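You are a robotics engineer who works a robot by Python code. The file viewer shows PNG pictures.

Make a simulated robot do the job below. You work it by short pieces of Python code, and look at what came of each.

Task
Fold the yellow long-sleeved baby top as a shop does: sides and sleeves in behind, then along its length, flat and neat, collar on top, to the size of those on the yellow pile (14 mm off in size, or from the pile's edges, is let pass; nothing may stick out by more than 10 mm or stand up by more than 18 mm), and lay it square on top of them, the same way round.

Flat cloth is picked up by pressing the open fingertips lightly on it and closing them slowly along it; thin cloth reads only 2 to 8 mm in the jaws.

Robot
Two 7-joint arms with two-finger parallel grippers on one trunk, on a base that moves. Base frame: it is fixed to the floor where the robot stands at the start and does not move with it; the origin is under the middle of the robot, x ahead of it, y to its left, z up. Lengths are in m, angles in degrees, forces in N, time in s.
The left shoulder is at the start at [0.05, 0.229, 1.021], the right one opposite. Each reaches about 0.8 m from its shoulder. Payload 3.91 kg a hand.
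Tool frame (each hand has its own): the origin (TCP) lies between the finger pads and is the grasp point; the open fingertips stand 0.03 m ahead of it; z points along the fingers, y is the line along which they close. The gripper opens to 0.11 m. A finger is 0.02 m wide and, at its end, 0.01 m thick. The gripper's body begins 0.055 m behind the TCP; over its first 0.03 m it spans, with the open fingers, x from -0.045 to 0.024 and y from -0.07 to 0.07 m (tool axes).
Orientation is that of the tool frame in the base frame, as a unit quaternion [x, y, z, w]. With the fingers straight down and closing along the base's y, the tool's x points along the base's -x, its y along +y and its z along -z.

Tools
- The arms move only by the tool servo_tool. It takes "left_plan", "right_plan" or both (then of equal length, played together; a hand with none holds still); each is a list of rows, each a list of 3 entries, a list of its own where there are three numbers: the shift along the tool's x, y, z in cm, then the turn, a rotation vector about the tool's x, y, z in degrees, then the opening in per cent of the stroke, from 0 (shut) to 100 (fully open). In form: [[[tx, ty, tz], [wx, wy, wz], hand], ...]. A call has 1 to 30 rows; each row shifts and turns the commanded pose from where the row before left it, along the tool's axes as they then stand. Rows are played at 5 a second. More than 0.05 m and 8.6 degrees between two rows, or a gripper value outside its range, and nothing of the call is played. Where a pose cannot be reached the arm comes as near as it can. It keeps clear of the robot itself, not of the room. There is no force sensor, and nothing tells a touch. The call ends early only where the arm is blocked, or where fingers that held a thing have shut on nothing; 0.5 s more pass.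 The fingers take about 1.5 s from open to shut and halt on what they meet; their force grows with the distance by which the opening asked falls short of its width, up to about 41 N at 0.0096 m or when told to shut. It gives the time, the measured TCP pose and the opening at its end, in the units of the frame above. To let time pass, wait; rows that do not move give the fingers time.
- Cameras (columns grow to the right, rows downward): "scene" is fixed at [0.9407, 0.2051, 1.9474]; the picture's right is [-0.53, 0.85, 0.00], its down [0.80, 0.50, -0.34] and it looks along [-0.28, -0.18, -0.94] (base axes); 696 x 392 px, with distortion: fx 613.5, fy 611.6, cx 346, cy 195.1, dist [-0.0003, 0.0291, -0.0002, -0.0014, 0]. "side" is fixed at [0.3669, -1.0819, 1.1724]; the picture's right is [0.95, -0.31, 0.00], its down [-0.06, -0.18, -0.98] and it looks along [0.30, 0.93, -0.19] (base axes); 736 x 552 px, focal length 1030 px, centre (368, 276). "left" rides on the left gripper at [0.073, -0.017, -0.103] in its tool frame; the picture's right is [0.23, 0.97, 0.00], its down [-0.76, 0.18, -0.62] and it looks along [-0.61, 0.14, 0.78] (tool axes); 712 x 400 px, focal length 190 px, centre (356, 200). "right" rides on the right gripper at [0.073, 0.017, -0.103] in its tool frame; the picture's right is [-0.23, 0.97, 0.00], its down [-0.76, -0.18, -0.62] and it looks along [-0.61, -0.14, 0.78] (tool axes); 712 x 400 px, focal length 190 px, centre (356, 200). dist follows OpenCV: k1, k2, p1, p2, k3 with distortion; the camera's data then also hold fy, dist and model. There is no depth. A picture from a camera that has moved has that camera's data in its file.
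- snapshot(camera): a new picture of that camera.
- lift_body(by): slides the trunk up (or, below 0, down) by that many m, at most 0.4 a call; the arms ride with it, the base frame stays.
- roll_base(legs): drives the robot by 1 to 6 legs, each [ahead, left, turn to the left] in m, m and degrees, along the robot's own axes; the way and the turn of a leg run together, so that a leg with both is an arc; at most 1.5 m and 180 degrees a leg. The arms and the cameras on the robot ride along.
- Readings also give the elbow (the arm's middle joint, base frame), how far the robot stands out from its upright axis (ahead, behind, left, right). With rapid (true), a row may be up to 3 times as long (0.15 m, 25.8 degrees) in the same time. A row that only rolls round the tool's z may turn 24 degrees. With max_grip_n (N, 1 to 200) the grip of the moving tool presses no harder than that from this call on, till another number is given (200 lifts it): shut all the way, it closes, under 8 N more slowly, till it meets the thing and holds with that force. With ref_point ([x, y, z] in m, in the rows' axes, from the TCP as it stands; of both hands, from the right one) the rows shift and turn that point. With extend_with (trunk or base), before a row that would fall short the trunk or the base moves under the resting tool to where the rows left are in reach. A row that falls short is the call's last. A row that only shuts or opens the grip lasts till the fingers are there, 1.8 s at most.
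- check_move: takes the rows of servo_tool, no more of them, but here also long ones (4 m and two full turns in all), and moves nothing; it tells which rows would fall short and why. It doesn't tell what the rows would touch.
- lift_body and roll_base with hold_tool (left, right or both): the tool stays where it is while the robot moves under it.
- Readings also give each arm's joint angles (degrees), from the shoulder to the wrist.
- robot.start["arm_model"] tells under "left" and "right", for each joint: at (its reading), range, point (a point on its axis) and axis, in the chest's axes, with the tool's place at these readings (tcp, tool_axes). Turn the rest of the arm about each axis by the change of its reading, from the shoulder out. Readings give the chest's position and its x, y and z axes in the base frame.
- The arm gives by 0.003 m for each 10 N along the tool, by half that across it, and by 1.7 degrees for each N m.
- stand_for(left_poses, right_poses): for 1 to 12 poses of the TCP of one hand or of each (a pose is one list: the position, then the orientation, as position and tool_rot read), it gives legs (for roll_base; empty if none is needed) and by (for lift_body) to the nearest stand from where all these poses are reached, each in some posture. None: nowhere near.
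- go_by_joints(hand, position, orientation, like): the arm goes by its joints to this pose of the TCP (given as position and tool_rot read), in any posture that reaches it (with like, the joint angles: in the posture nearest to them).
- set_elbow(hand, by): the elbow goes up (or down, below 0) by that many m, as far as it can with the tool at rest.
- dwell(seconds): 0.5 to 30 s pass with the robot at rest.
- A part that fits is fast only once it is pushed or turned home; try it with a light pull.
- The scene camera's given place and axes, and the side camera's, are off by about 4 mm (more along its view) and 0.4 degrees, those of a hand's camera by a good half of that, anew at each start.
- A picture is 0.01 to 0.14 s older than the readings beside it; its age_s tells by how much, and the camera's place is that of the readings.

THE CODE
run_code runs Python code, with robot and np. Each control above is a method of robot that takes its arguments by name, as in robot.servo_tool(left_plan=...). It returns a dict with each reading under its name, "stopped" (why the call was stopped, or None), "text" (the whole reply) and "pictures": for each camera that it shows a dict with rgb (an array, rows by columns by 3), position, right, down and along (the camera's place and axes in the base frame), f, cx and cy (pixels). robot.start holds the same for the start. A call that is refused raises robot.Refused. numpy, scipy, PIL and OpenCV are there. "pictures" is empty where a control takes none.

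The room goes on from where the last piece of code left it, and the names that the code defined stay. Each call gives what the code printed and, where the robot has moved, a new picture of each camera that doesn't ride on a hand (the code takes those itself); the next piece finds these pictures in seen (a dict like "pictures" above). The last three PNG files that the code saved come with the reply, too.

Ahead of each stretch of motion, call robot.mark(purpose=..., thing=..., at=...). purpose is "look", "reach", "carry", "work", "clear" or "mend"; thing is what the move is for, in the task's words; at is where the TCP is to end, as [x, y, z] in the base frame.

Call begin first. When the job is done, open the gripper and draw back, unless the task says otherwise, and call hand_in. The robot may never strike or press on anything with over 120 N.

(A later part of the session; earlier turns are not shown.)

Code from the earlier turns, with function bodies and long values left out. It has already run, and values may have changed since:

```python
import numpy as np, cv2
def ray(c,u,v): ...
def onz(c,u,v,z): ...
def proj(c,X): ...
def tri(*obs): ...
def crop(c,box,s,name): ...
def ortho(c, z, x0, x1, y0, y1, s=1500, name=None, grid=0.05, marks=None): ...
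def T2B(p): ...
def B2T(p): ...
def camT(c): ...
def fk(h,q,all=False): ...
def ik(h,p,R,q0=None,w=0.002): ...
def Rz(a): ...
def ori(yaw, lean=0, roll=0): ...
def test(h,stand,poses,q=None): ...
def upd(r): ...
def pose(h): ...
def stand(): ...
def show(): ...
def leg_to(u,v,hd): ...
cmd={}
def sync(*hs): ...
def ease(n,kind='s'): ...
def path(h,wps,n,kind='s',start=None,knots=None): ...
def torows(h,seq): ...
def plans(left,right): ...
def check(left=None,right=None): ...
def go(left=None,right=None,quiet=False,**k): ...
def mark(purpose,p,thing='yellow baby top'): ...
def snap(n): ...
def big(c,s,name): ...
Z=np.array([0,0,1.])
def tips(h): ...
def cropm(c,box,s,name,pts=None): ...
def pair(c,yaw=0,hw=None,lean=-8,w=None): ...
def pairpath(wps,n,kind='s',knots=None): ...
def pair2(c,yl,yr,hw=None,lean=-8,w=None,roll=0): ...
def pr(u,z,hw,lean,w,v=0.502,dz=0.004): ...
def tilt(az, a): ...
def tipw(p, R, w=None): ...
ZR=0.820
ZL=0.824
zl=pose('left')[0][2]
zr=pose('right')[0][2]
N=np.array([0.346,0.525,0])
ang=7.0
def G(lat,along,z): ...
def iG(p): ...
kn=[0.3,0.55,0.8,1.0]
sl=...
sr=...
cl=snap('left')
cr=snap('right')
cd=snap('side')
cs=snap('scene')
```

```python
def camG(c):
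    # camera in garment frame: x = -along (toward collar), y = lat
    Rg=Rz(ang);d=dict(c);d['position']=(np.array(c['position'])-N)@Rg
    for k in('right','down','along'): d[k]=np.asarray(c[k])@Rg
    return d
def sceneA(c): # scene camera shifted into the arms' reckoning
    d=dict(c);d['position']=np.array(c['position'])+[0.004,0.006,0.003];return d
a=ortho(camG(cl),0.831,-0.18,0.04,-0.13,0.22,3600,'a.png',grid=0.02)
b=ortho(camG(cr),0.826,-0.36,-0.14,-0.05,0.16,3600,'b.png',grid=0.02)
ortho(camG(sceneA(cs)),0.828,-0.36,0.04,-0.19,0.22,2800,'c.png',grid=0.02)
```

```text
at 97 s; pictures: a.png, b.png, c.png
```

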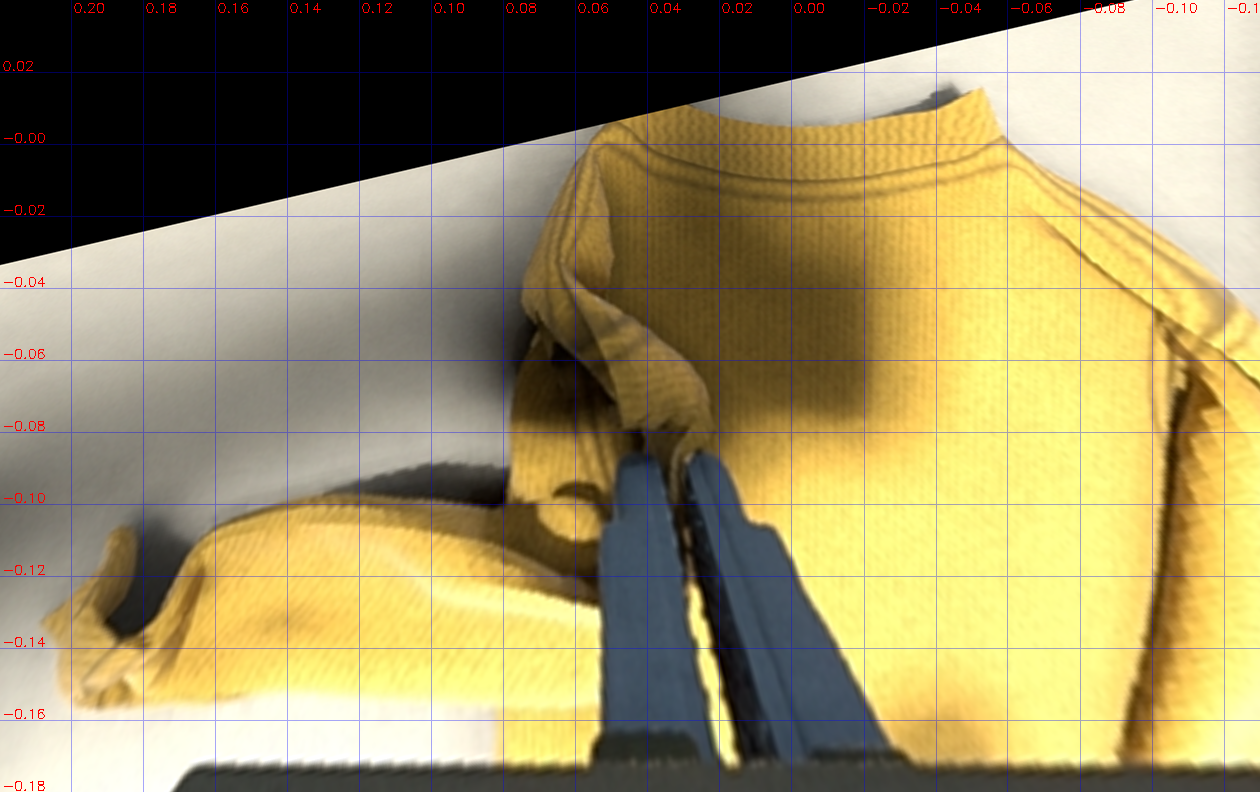

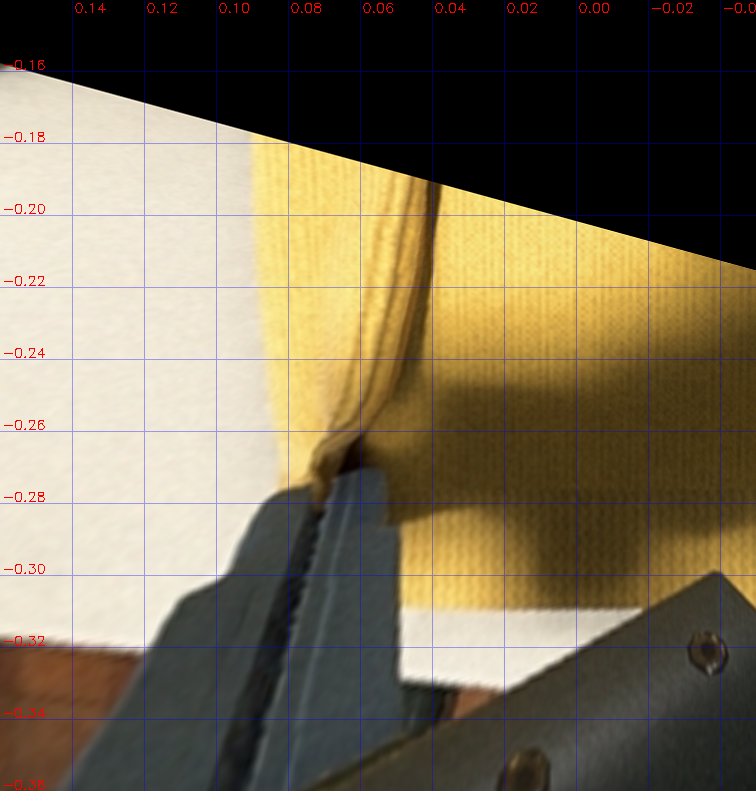

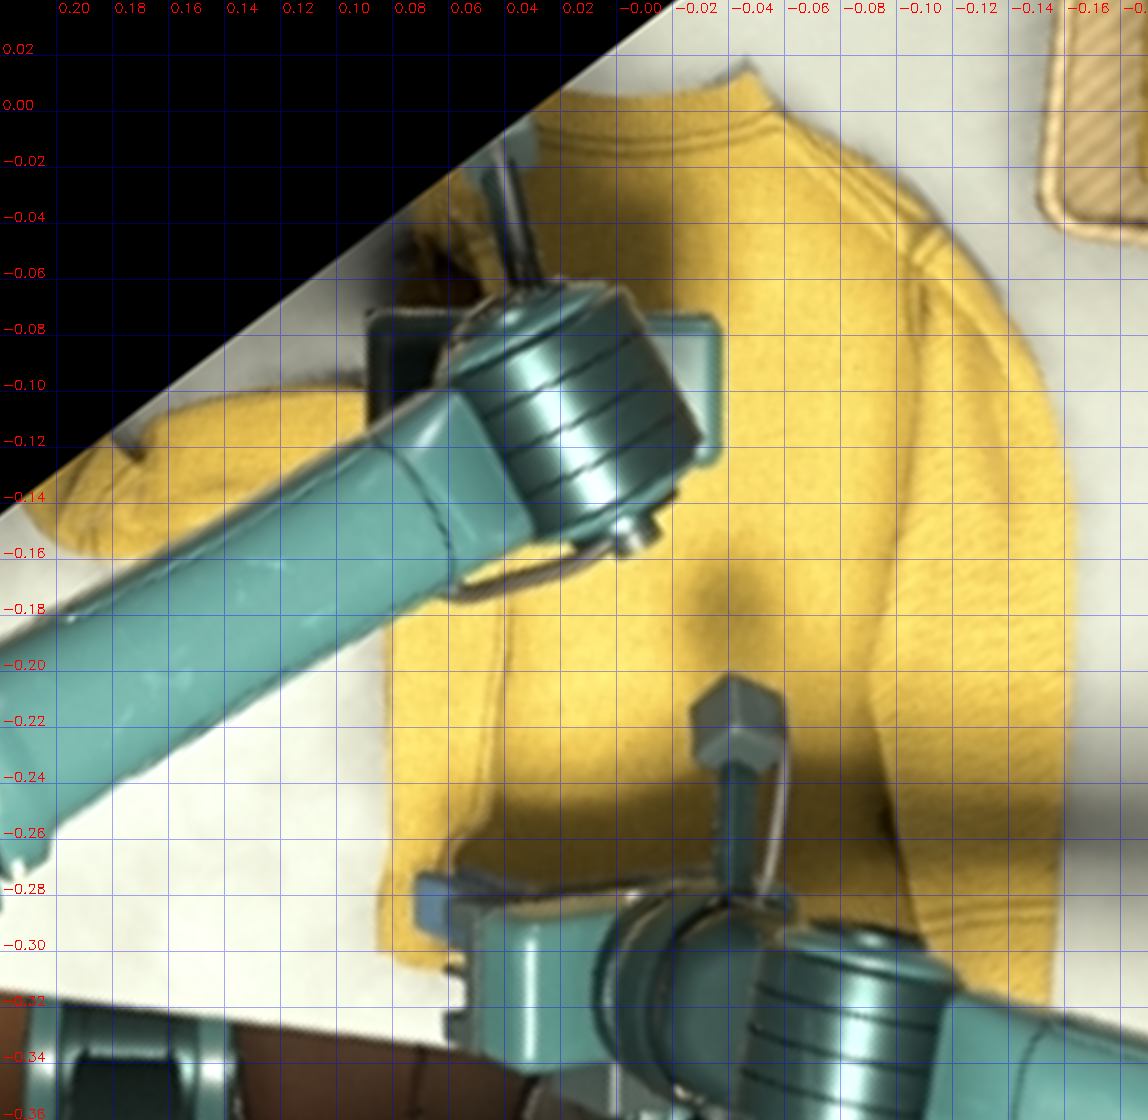

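```python
sl=path('left',[tipw(G(0.028,0.085,ZL+0.015),tilt(97,12)@ori(190))],5)
sr=path('right',[tipw(G(0.051,0.280,ZR+0.014),tilt(97,44)@ori(-173))],5)
go(sl,sr)
mark('clear',G(0.03,0.085,0.92),'left side of the yellow baby top')
sl=path('left',[tipw(G(0.018,0.085,ZL+0.017),tilt(97,12)@ori(190),0.026),tipw(G(0.008,0.088,ZL+0.035),tilt(97,8)@ori(188),0.03),tipw(G(0.04,0.10,ZL+0.075),ori(180),0.035)],9,'l',knots=[0.35,0.6,1.0])
sr=path('right',[tipw(G(0.05,0.280,ZR+0.018),tilt(97,44)@ori(-173),0.014),tipw(G(0.033,0.280,ZR+0.034),tilt(97,34)@ori(-173),0.014),tipw(G(0.06,0.283,ZR+0.042),tilt(97,6)@ori(-173),0.008)],9,'l',knots=[0.3,0.55,1.0])
check(sl,sr)
go(sl,sr);show()
cl=snap('left');cr=snap('right');cd=snap('side');cs=snap('scene')
cropm(cl,(120,0,560,260),3,'a.png');cropm(cr,(120,0,560,260),3,'b.png');cropm(cd,(250,270,550,410),5,'c.png')
```

```text
left off mm [ 0.6 -0.   0.6] deg 0.2 w 0.0052
right off mm [ 0.3  0.1 -0.6] deg 0.2 w 0.0024
left_plan 9 max step cm 2.1 deg 3.1
right_plan 9 max step cm 1.8 deg 6.9
every row is in reach
left off mm [ 0.1 -0.2  0.8] deg 0.1 w 0.0335
right off mm [ 0.5 -0.  -0.6] deg 0.2 w 0.0076
t 101.2 stopped None stand [-0.282  0.516  0.6    1.102]
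left [0.242  0.5523 0.9298] z [-0.     0.002 -1.   ] y [-0.001 -1.    -0.002] w 0.0335 [107.1, 10.0, -113.6, 73.5, -67.4, 76.1, 56.6]
right [0.0587 0.5469 0.8912] z [-0.015  0.103 -0.995] y [ 0.122 -0.987 -0.104] w 0.0076 [116.3, 8.0, -119.0, 112.2, -71.5, 52.8, 85.7]
at 101 s; pictures: scene, side, a.png, b.png, c.png
```

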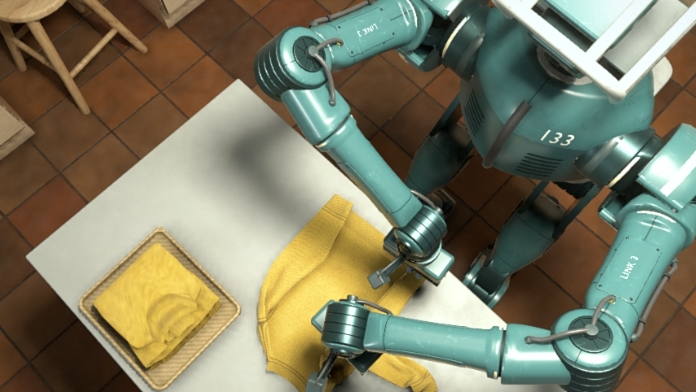

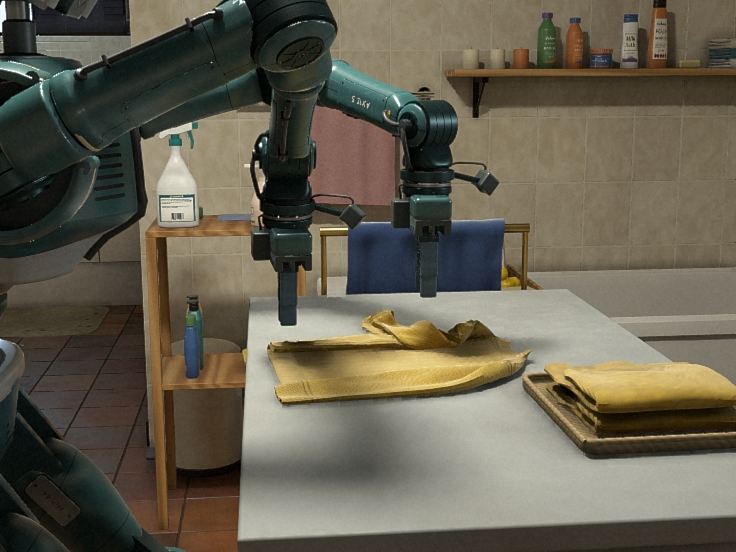

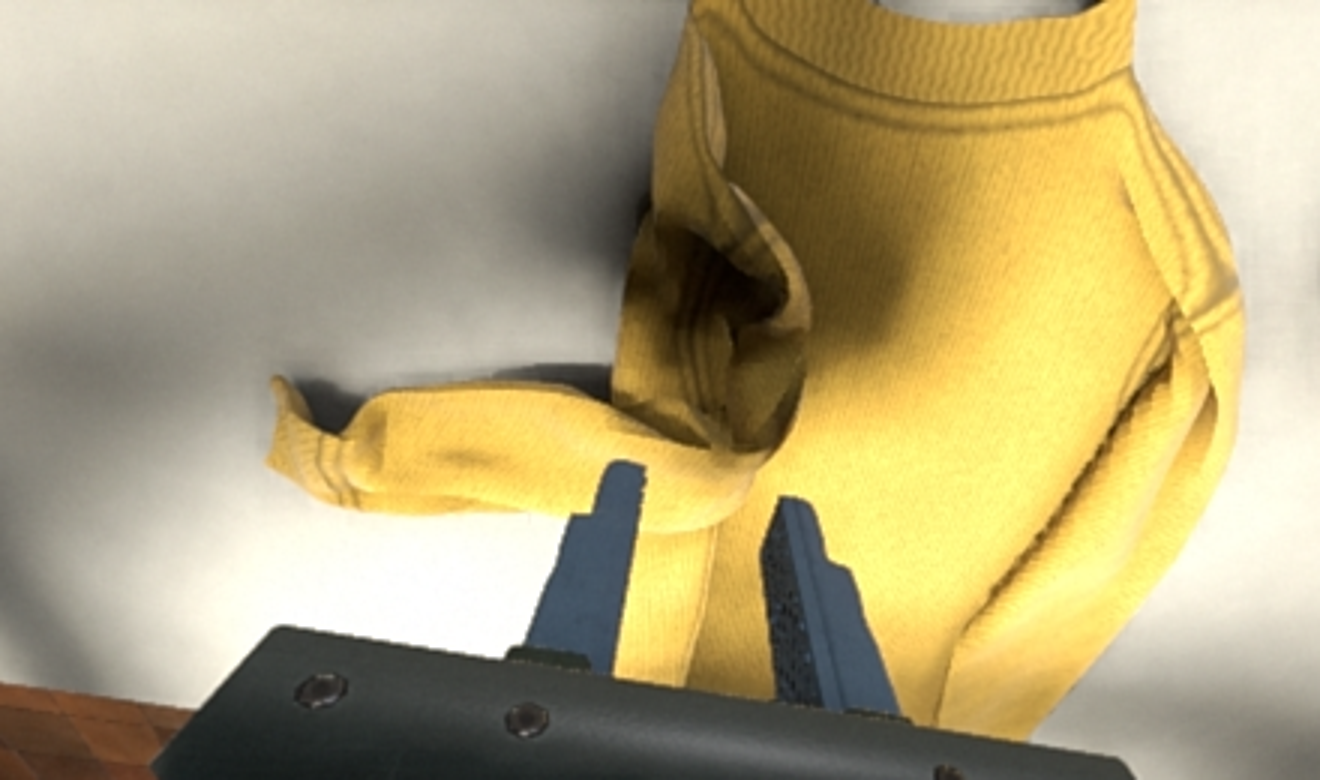

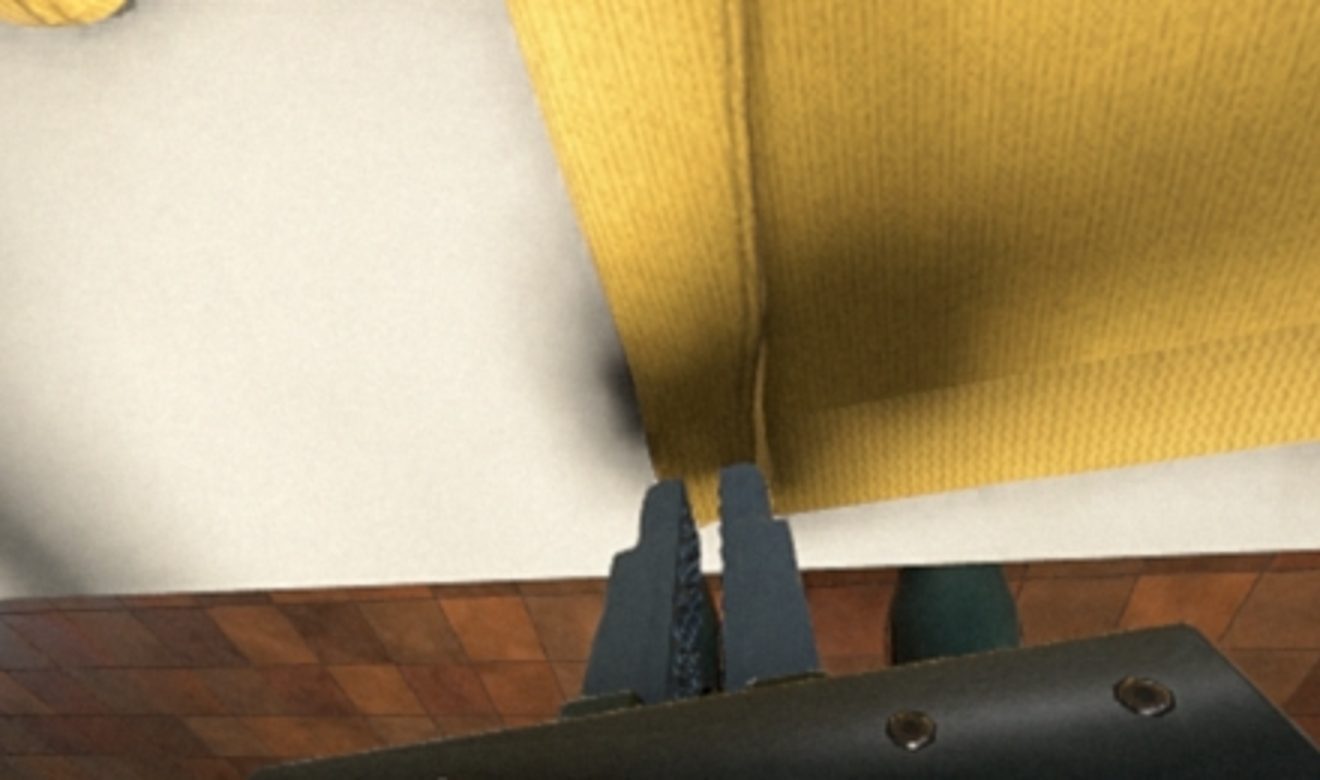

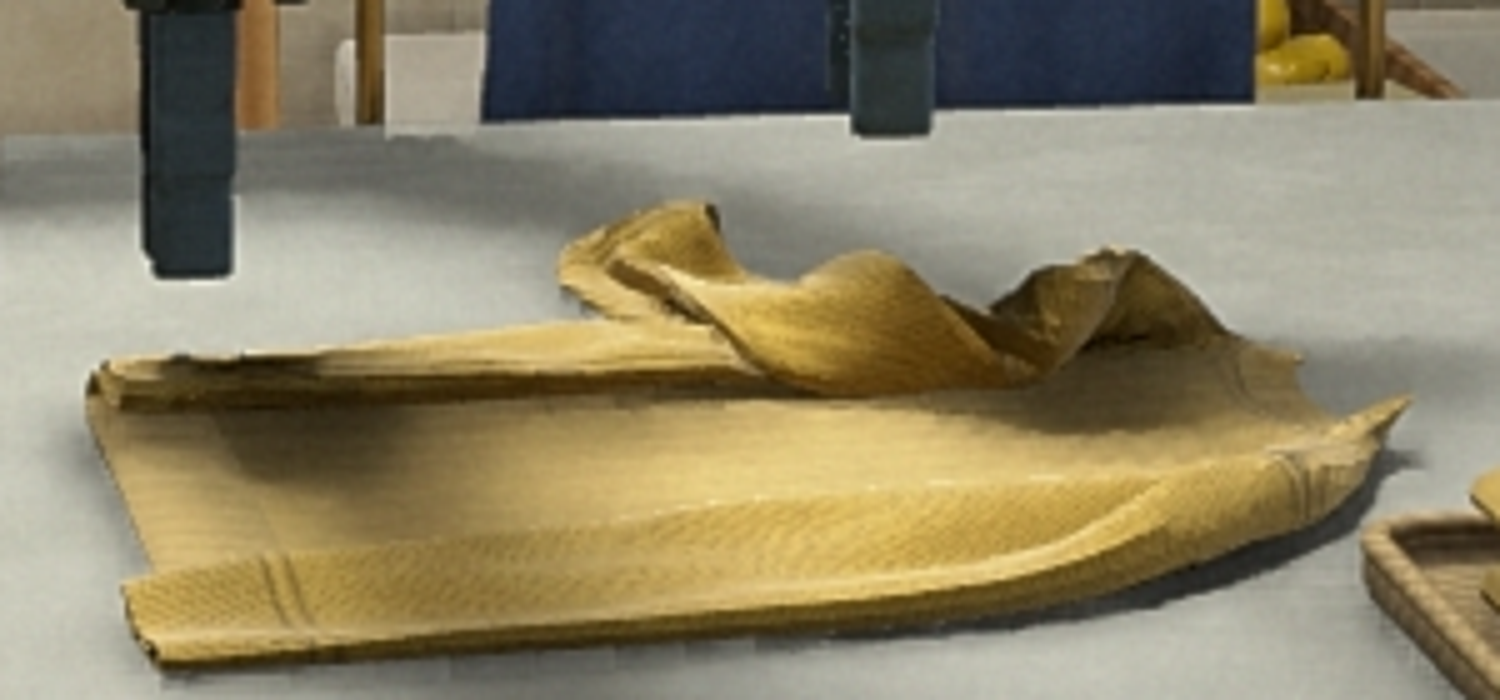

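```python
ortho(camG(cl),0.833,-0.2,0.03,-0.02,0.26,4400,'a.png',grid=0.02)
sl=path('left',[tipw(G(0.13,0.125,ZL+0.08),ori(150),0.035),tipw(G(0.205,0.135,ZL+0.07),ori(115),0.035)],11)
sr=path('right',[tipw(G(0.03,0.22,ZR+0.07),ori(-165),0.008),tipw(G(-0.01,0.13,ZR+0.075),ori(-150),0.008)],11)
check(sl,sr)
mark('reach',G(0.19,0.135,0.86),'left cuff of the yellow baby top')
go(sl,sr);show()
cl2=snap('left');cd=snap('side')
ortho(camG(cl2),0.833,-0.22,0.0,0.0,0.26,4400,'b.png',grid=0.02)
cropm(cl2,(200,0,520,240),4,'c.png')
```

```text
left_plan 11 max step cm 2.1 deg 7.7
right_plan 11 max step cm 2.0 deg 3.1
every row is in reach
left off mm [ 0.7 -0.5  0.4] deg 0.2 w 0.0335
right off mm [ 0.7  0.3 -1.1] deg 0.4 w 0.0076
t 103.7 stopped None stand [-0.282  0.516  0.6    1.101]
left [0.1877 0.7116 0.9244] z [-0.002  0.001 -1.   ] y [-0.907 -0.42   0.001] w 0.0335 [109.6, 40.8, -113.7, 100.3, -76.9, 77.3, -10.7]
right [0.2188 0.4996 0.9239] z [-0.006 -0.002 -1.   ] y [ 0.499 -0.867 -0.001] w 0.0076 [109.0, 10.7, -115.4, 79.9, -66.7, 73.5, 32.1]
at 104 s; pictures: scene, side, a.png, b.png, c.png
```

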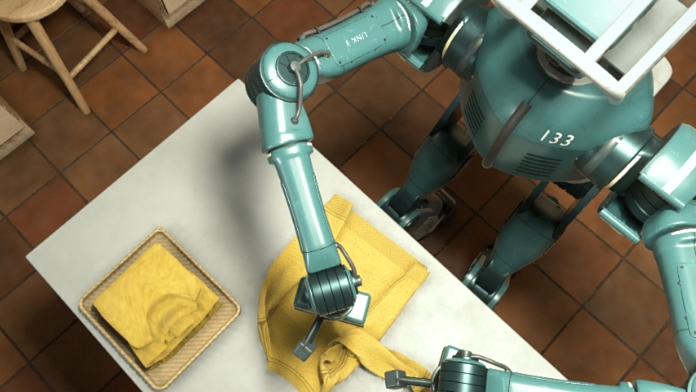

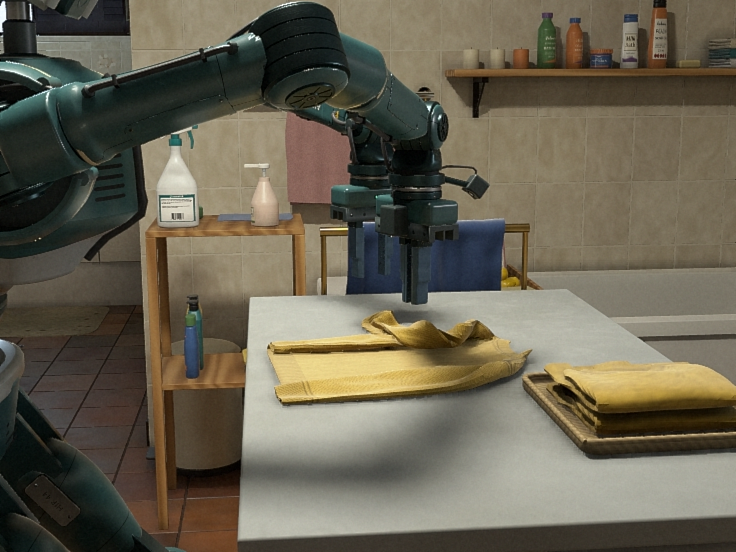

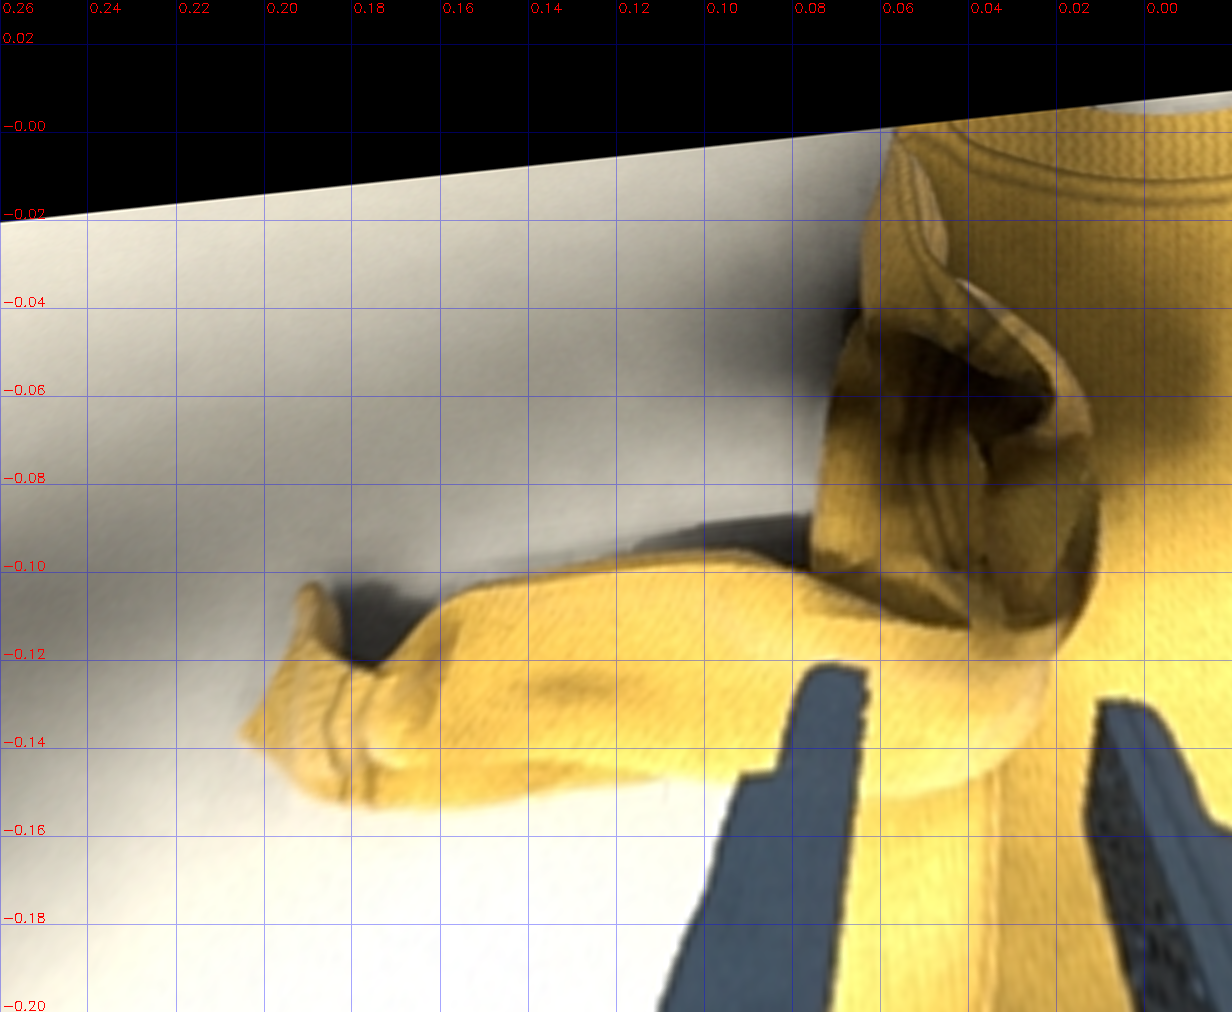

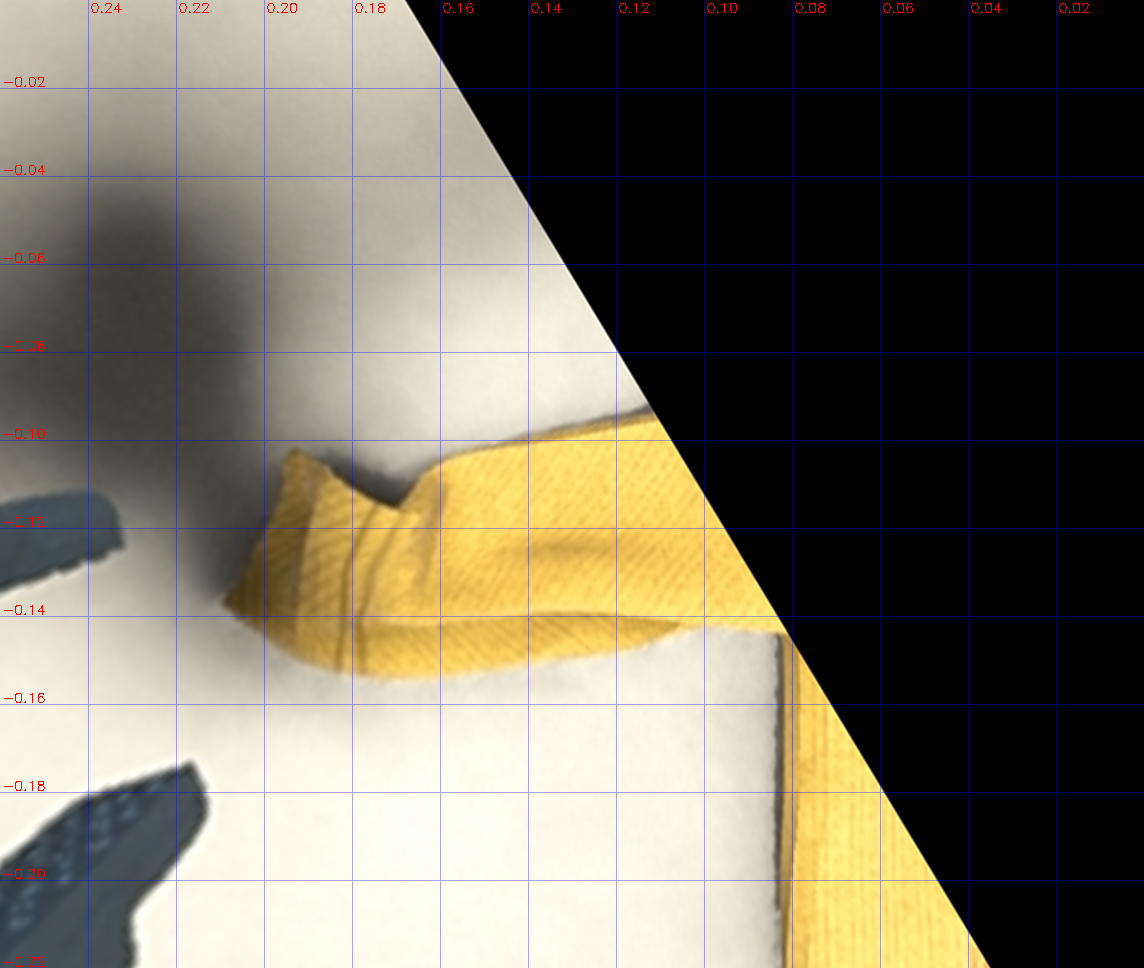

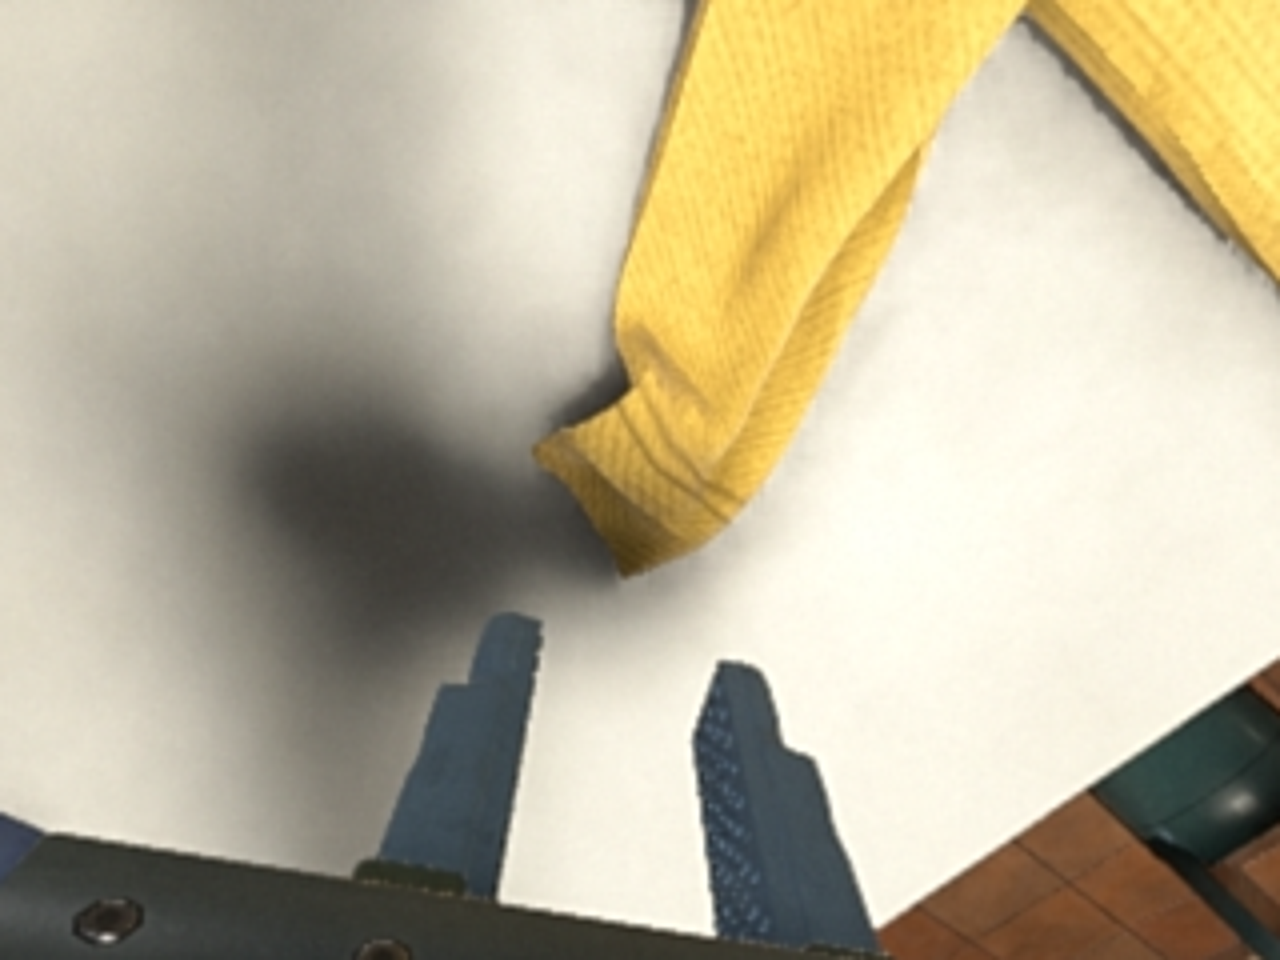

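```python
cr=snap('right');cs=snap('scene')
cropm(cr,(160,0,480,200),4,'a.png')
cropm(cl,(280,0,440,190),6,'b.png')
cropm(cd,(420,300,540,370),12,'c.png')
print(iG(cr['position']),cr['position'][2],iG(cl['position']),cl['position'][2])
```

```text
[0.0036 0.0551] 1.0258 [0.0486 0.0261] 1.0324
at 104 s; pictures: a.png, b.png, c.png
```

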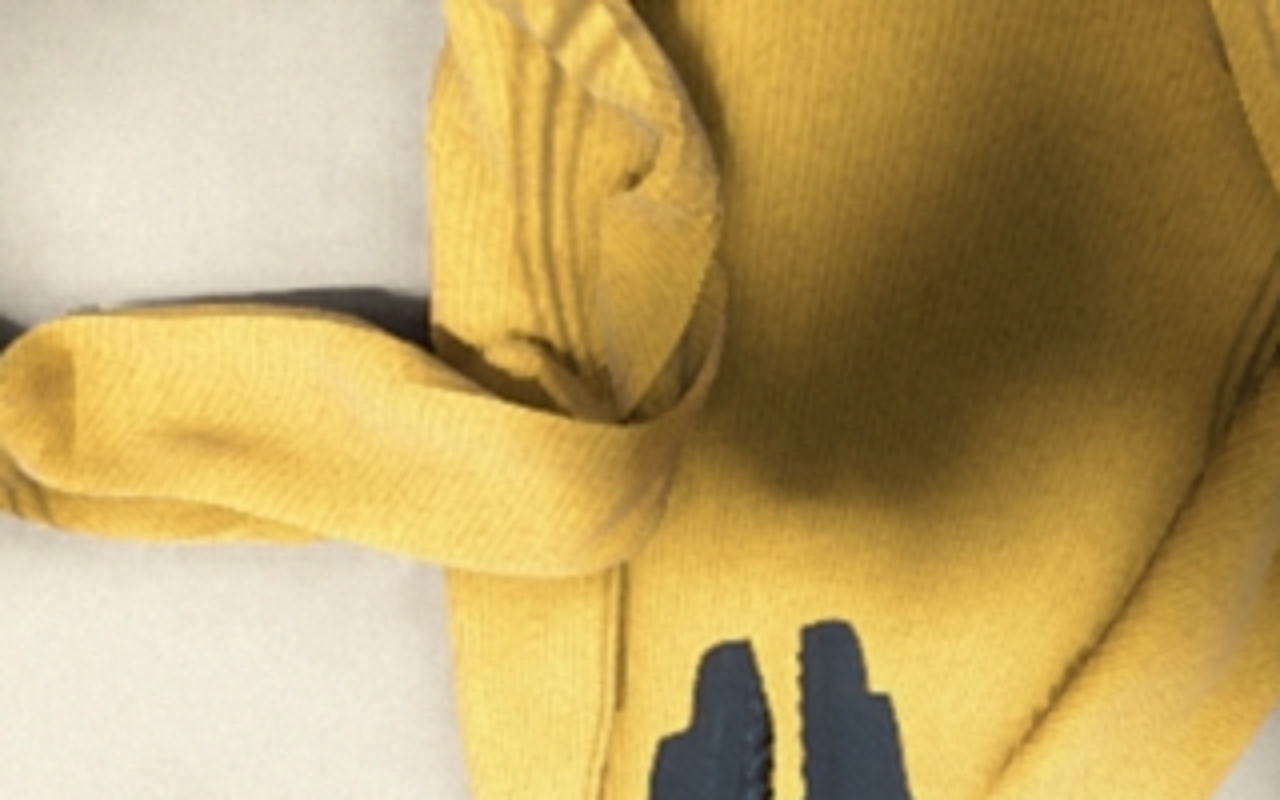

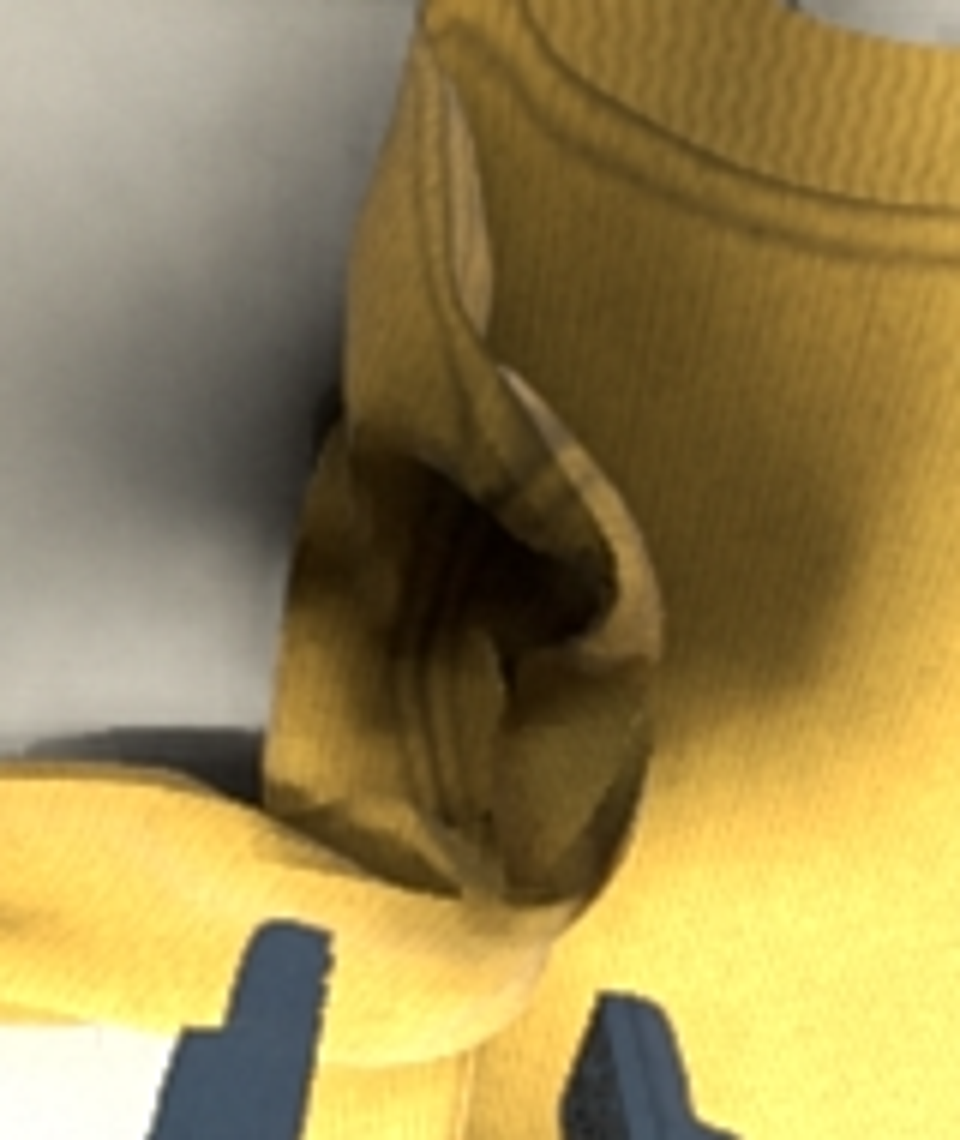

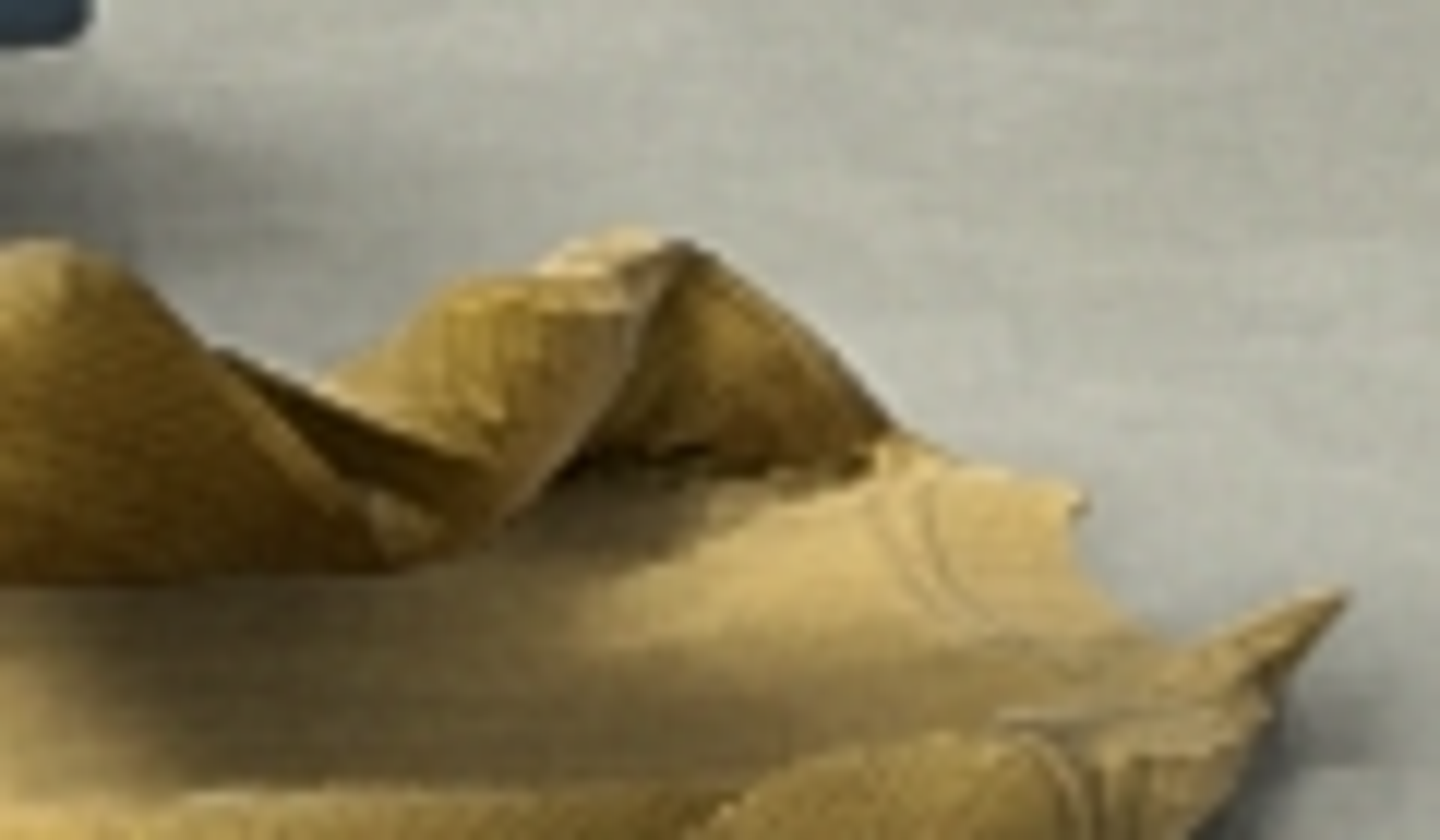

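```python
sl=path('left',[tipw(G(0.195,0.128,ZL+0.045),ori(40),0.036),tipw(G(0.190,0.128,ZL+0.028),ori(9),0.036),tipw(G(0.190,0.128,ZL-0.001),ori(7),0.036)],20,'l',knots=[0.55,0.8,1.0])
sr=path('right',[tipw(G(-0.015,0.06,ZR+0.075),ori(-135),0.036)],12); sr=sr+[sr[-1]]*8
check(sl,sr)
go(sl,sr);show()
zl=pose('left')[0][2]
if 0.8545<zl<0.859:
    go(path('left',[(cmd['left'][0]-0.015*(Rz(97)@np.array([1.,0,0])),None,0.0)],9,'l'));show()
cl=snap('left');cd=snap('side')
cropm(cl,(160,0,560,260),3,'a.png');cropm(cd,(250,270,550,410),5,'c.png')
```

```text
left_plan 20 max step cm 0.9 deg 6.8
right_plan 20 max step cm 0.8 deg 1.6
every row is in reach
left off mm [ 1.  -0.2  3.5] deg 0.6 w 0.0353
right off mm [-0.1  0.4 -0.8] deg 0.3 w 0.0346
t 108.6 stopped None stand [-0.282  0.516  0.6    1.101]
left [0.1968 0.6978 0.8565] z [ 0.007 -0.007 -1.   ] y [-0.121  0.993 -0.008] w 0.0353 [98.5, 38.2, -111.4, 97.1, -85.2, 72.7, -116.7]
right [0.2882 0.5032 0.9242] z [-0.002  0.004 -1.   ] y [ 0.71  -0.705 -0.004] w 0.0346 [102.4, 3.4, -112.5, 55.7, -67.0, 79.7, 3.2]
left off mm [ 1.  -0.8  4. ] deg 0.5 w 0.0043
t 110.7 stopped None stand [-0.282  0.516  0.6    1.101]
left [0.1986 0.6823 0.857 ] z [ 0.008 -0.001 -1.   ] y [-0.121  0.993 -0.002] w 0.0043 [98.2, 35.6, -111.0, 96.3, -85.3, 73.0, -115.0]
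right [0.2882 0.5031 0.9244] z [-0.002  0.004 -1.   ] y [ 0.71  -0.705 -0.004] w 0.0346 [102.4, 3.4, -112.5, 55.7, -67.0, 79.8, 3.2]
at 111 s; pictures: scene, side, a.png, c.png
```

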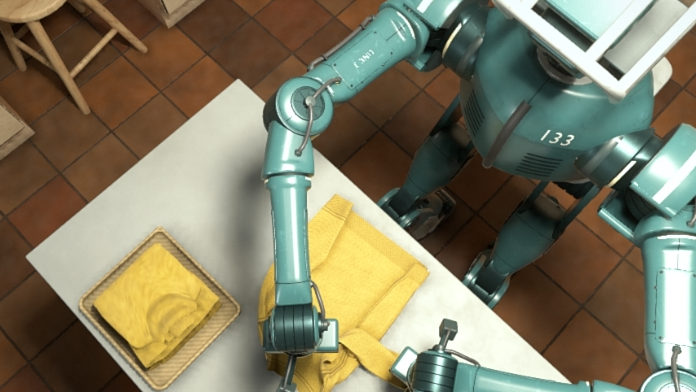

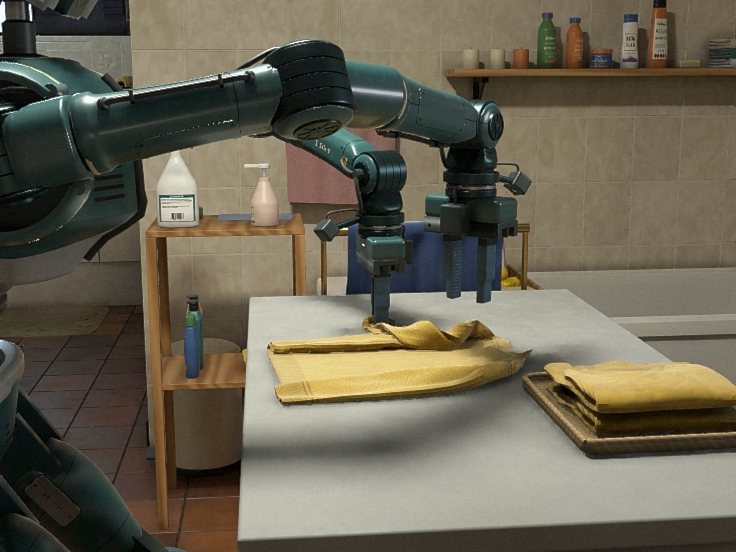

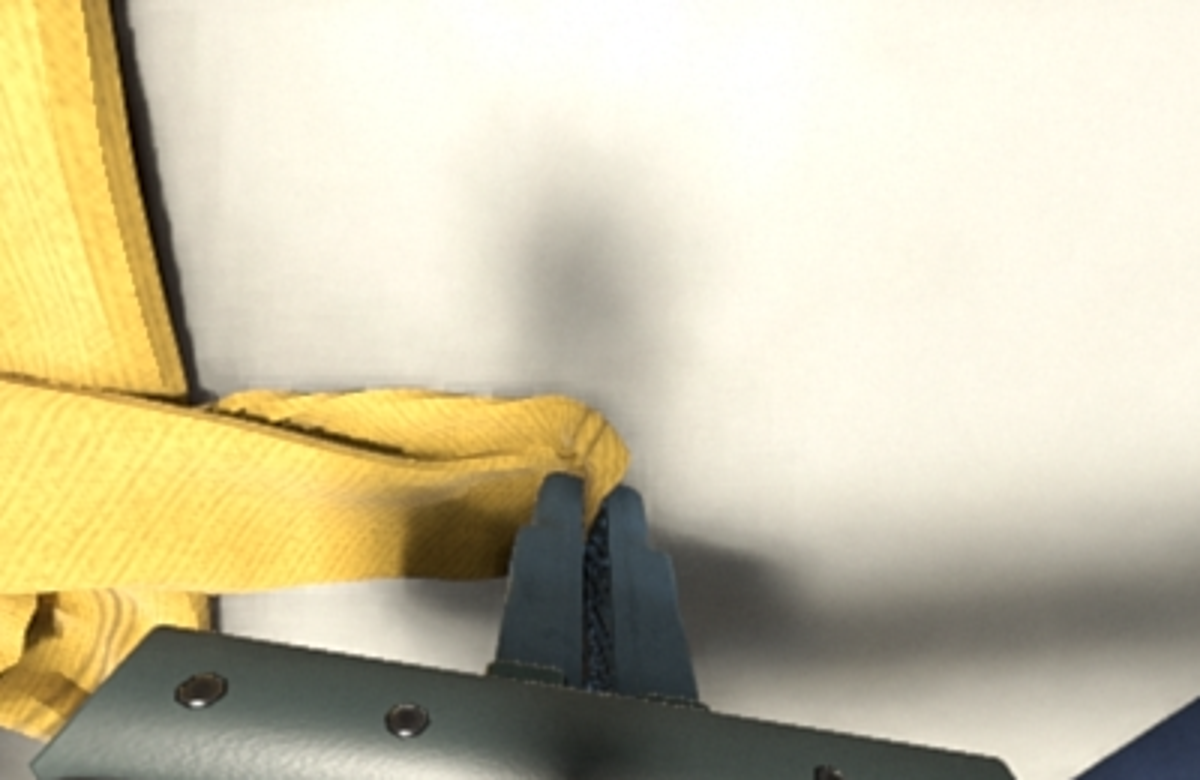

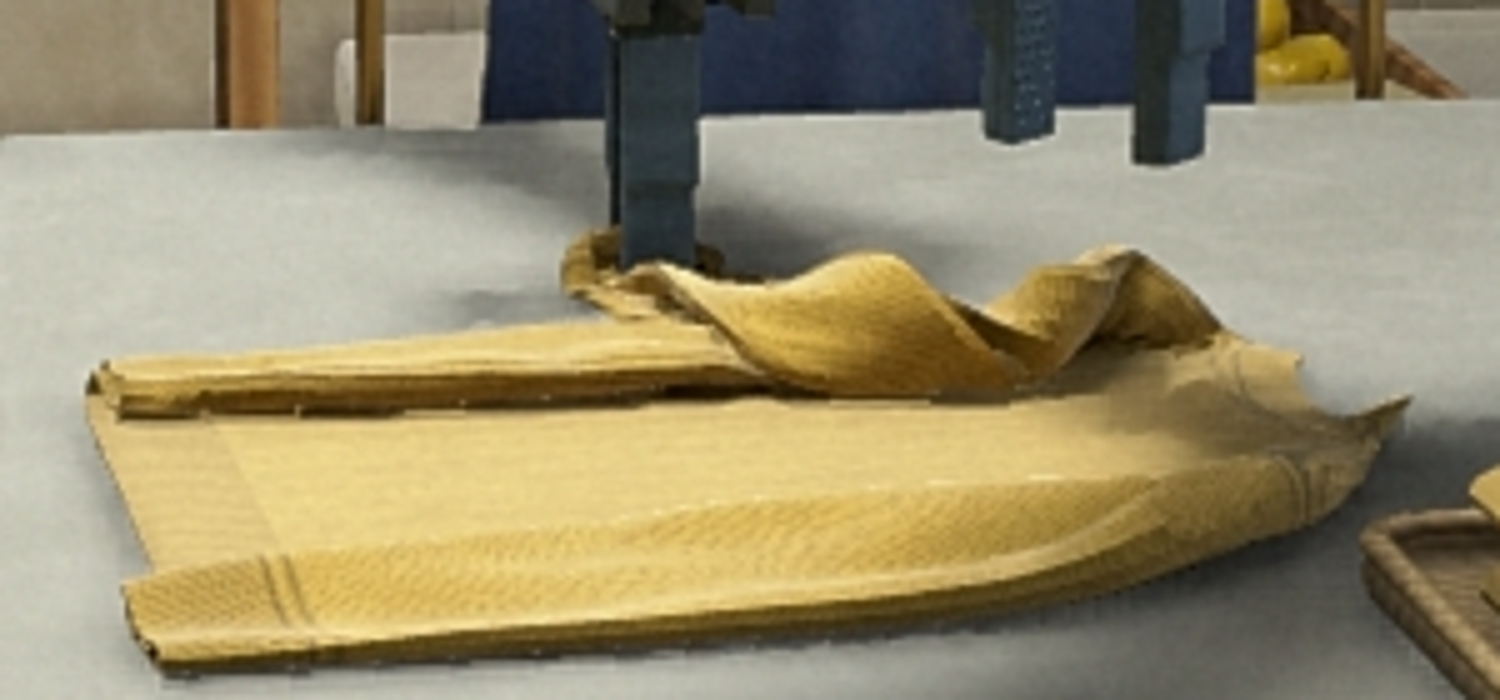

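```python
sl=path('left',[tipw(G(0.163,0.165,ZL+0.03),ori(25)),tipw(G(0.105,0.235,ZL+0.04),ori(62)),tipw(G(0.04,0.26,ZL+0.028),ori(95))],15)
check(sl,None)
mark('work',sl[-1][0],'left sleeve of the yellow baby top')
go(sl,None);show()
cl=snap('left');cd=snap('side');cr=snap('right');cs=snap('scene')
ortho(camG(cr),0.835,-0.22,0.03,-0.06,0.14,4400,'a.png',grid=0.02)
cropm(cl,(60,0,560,260),3,'b.png');cropm(cd,(250,270,550,410),5,'c.png')
```

```text
left_plan 15 max step cm 2.0 deg 7.7
every row is in reach
left off mm [ 1.3 -1.1  0.8] deg 0.2 w 0.0041
t 114.1 stopped None stand [-0.282  0.516  0.6    1.101]
left [0.0844 0.5319 0.8828] z [-0.002  0.001 -1.   ] y [-0.996 -0.085  0.002] w 0.0041 [104.0, 15.6, -109.4, 109.8, -82.0, 71.2, 4.8]
right [0.2886 0.5031 0.9241] z [-0.003  0.001 -1.   ] y [ 0.71  -0.705 -0.002] w 0.0346 [102.4, 3.4, -112.5, 55.7, -67.0, 79.8, 3.2]
at 114 s; pictures: scene, side, a.png, b.png, c.png
```

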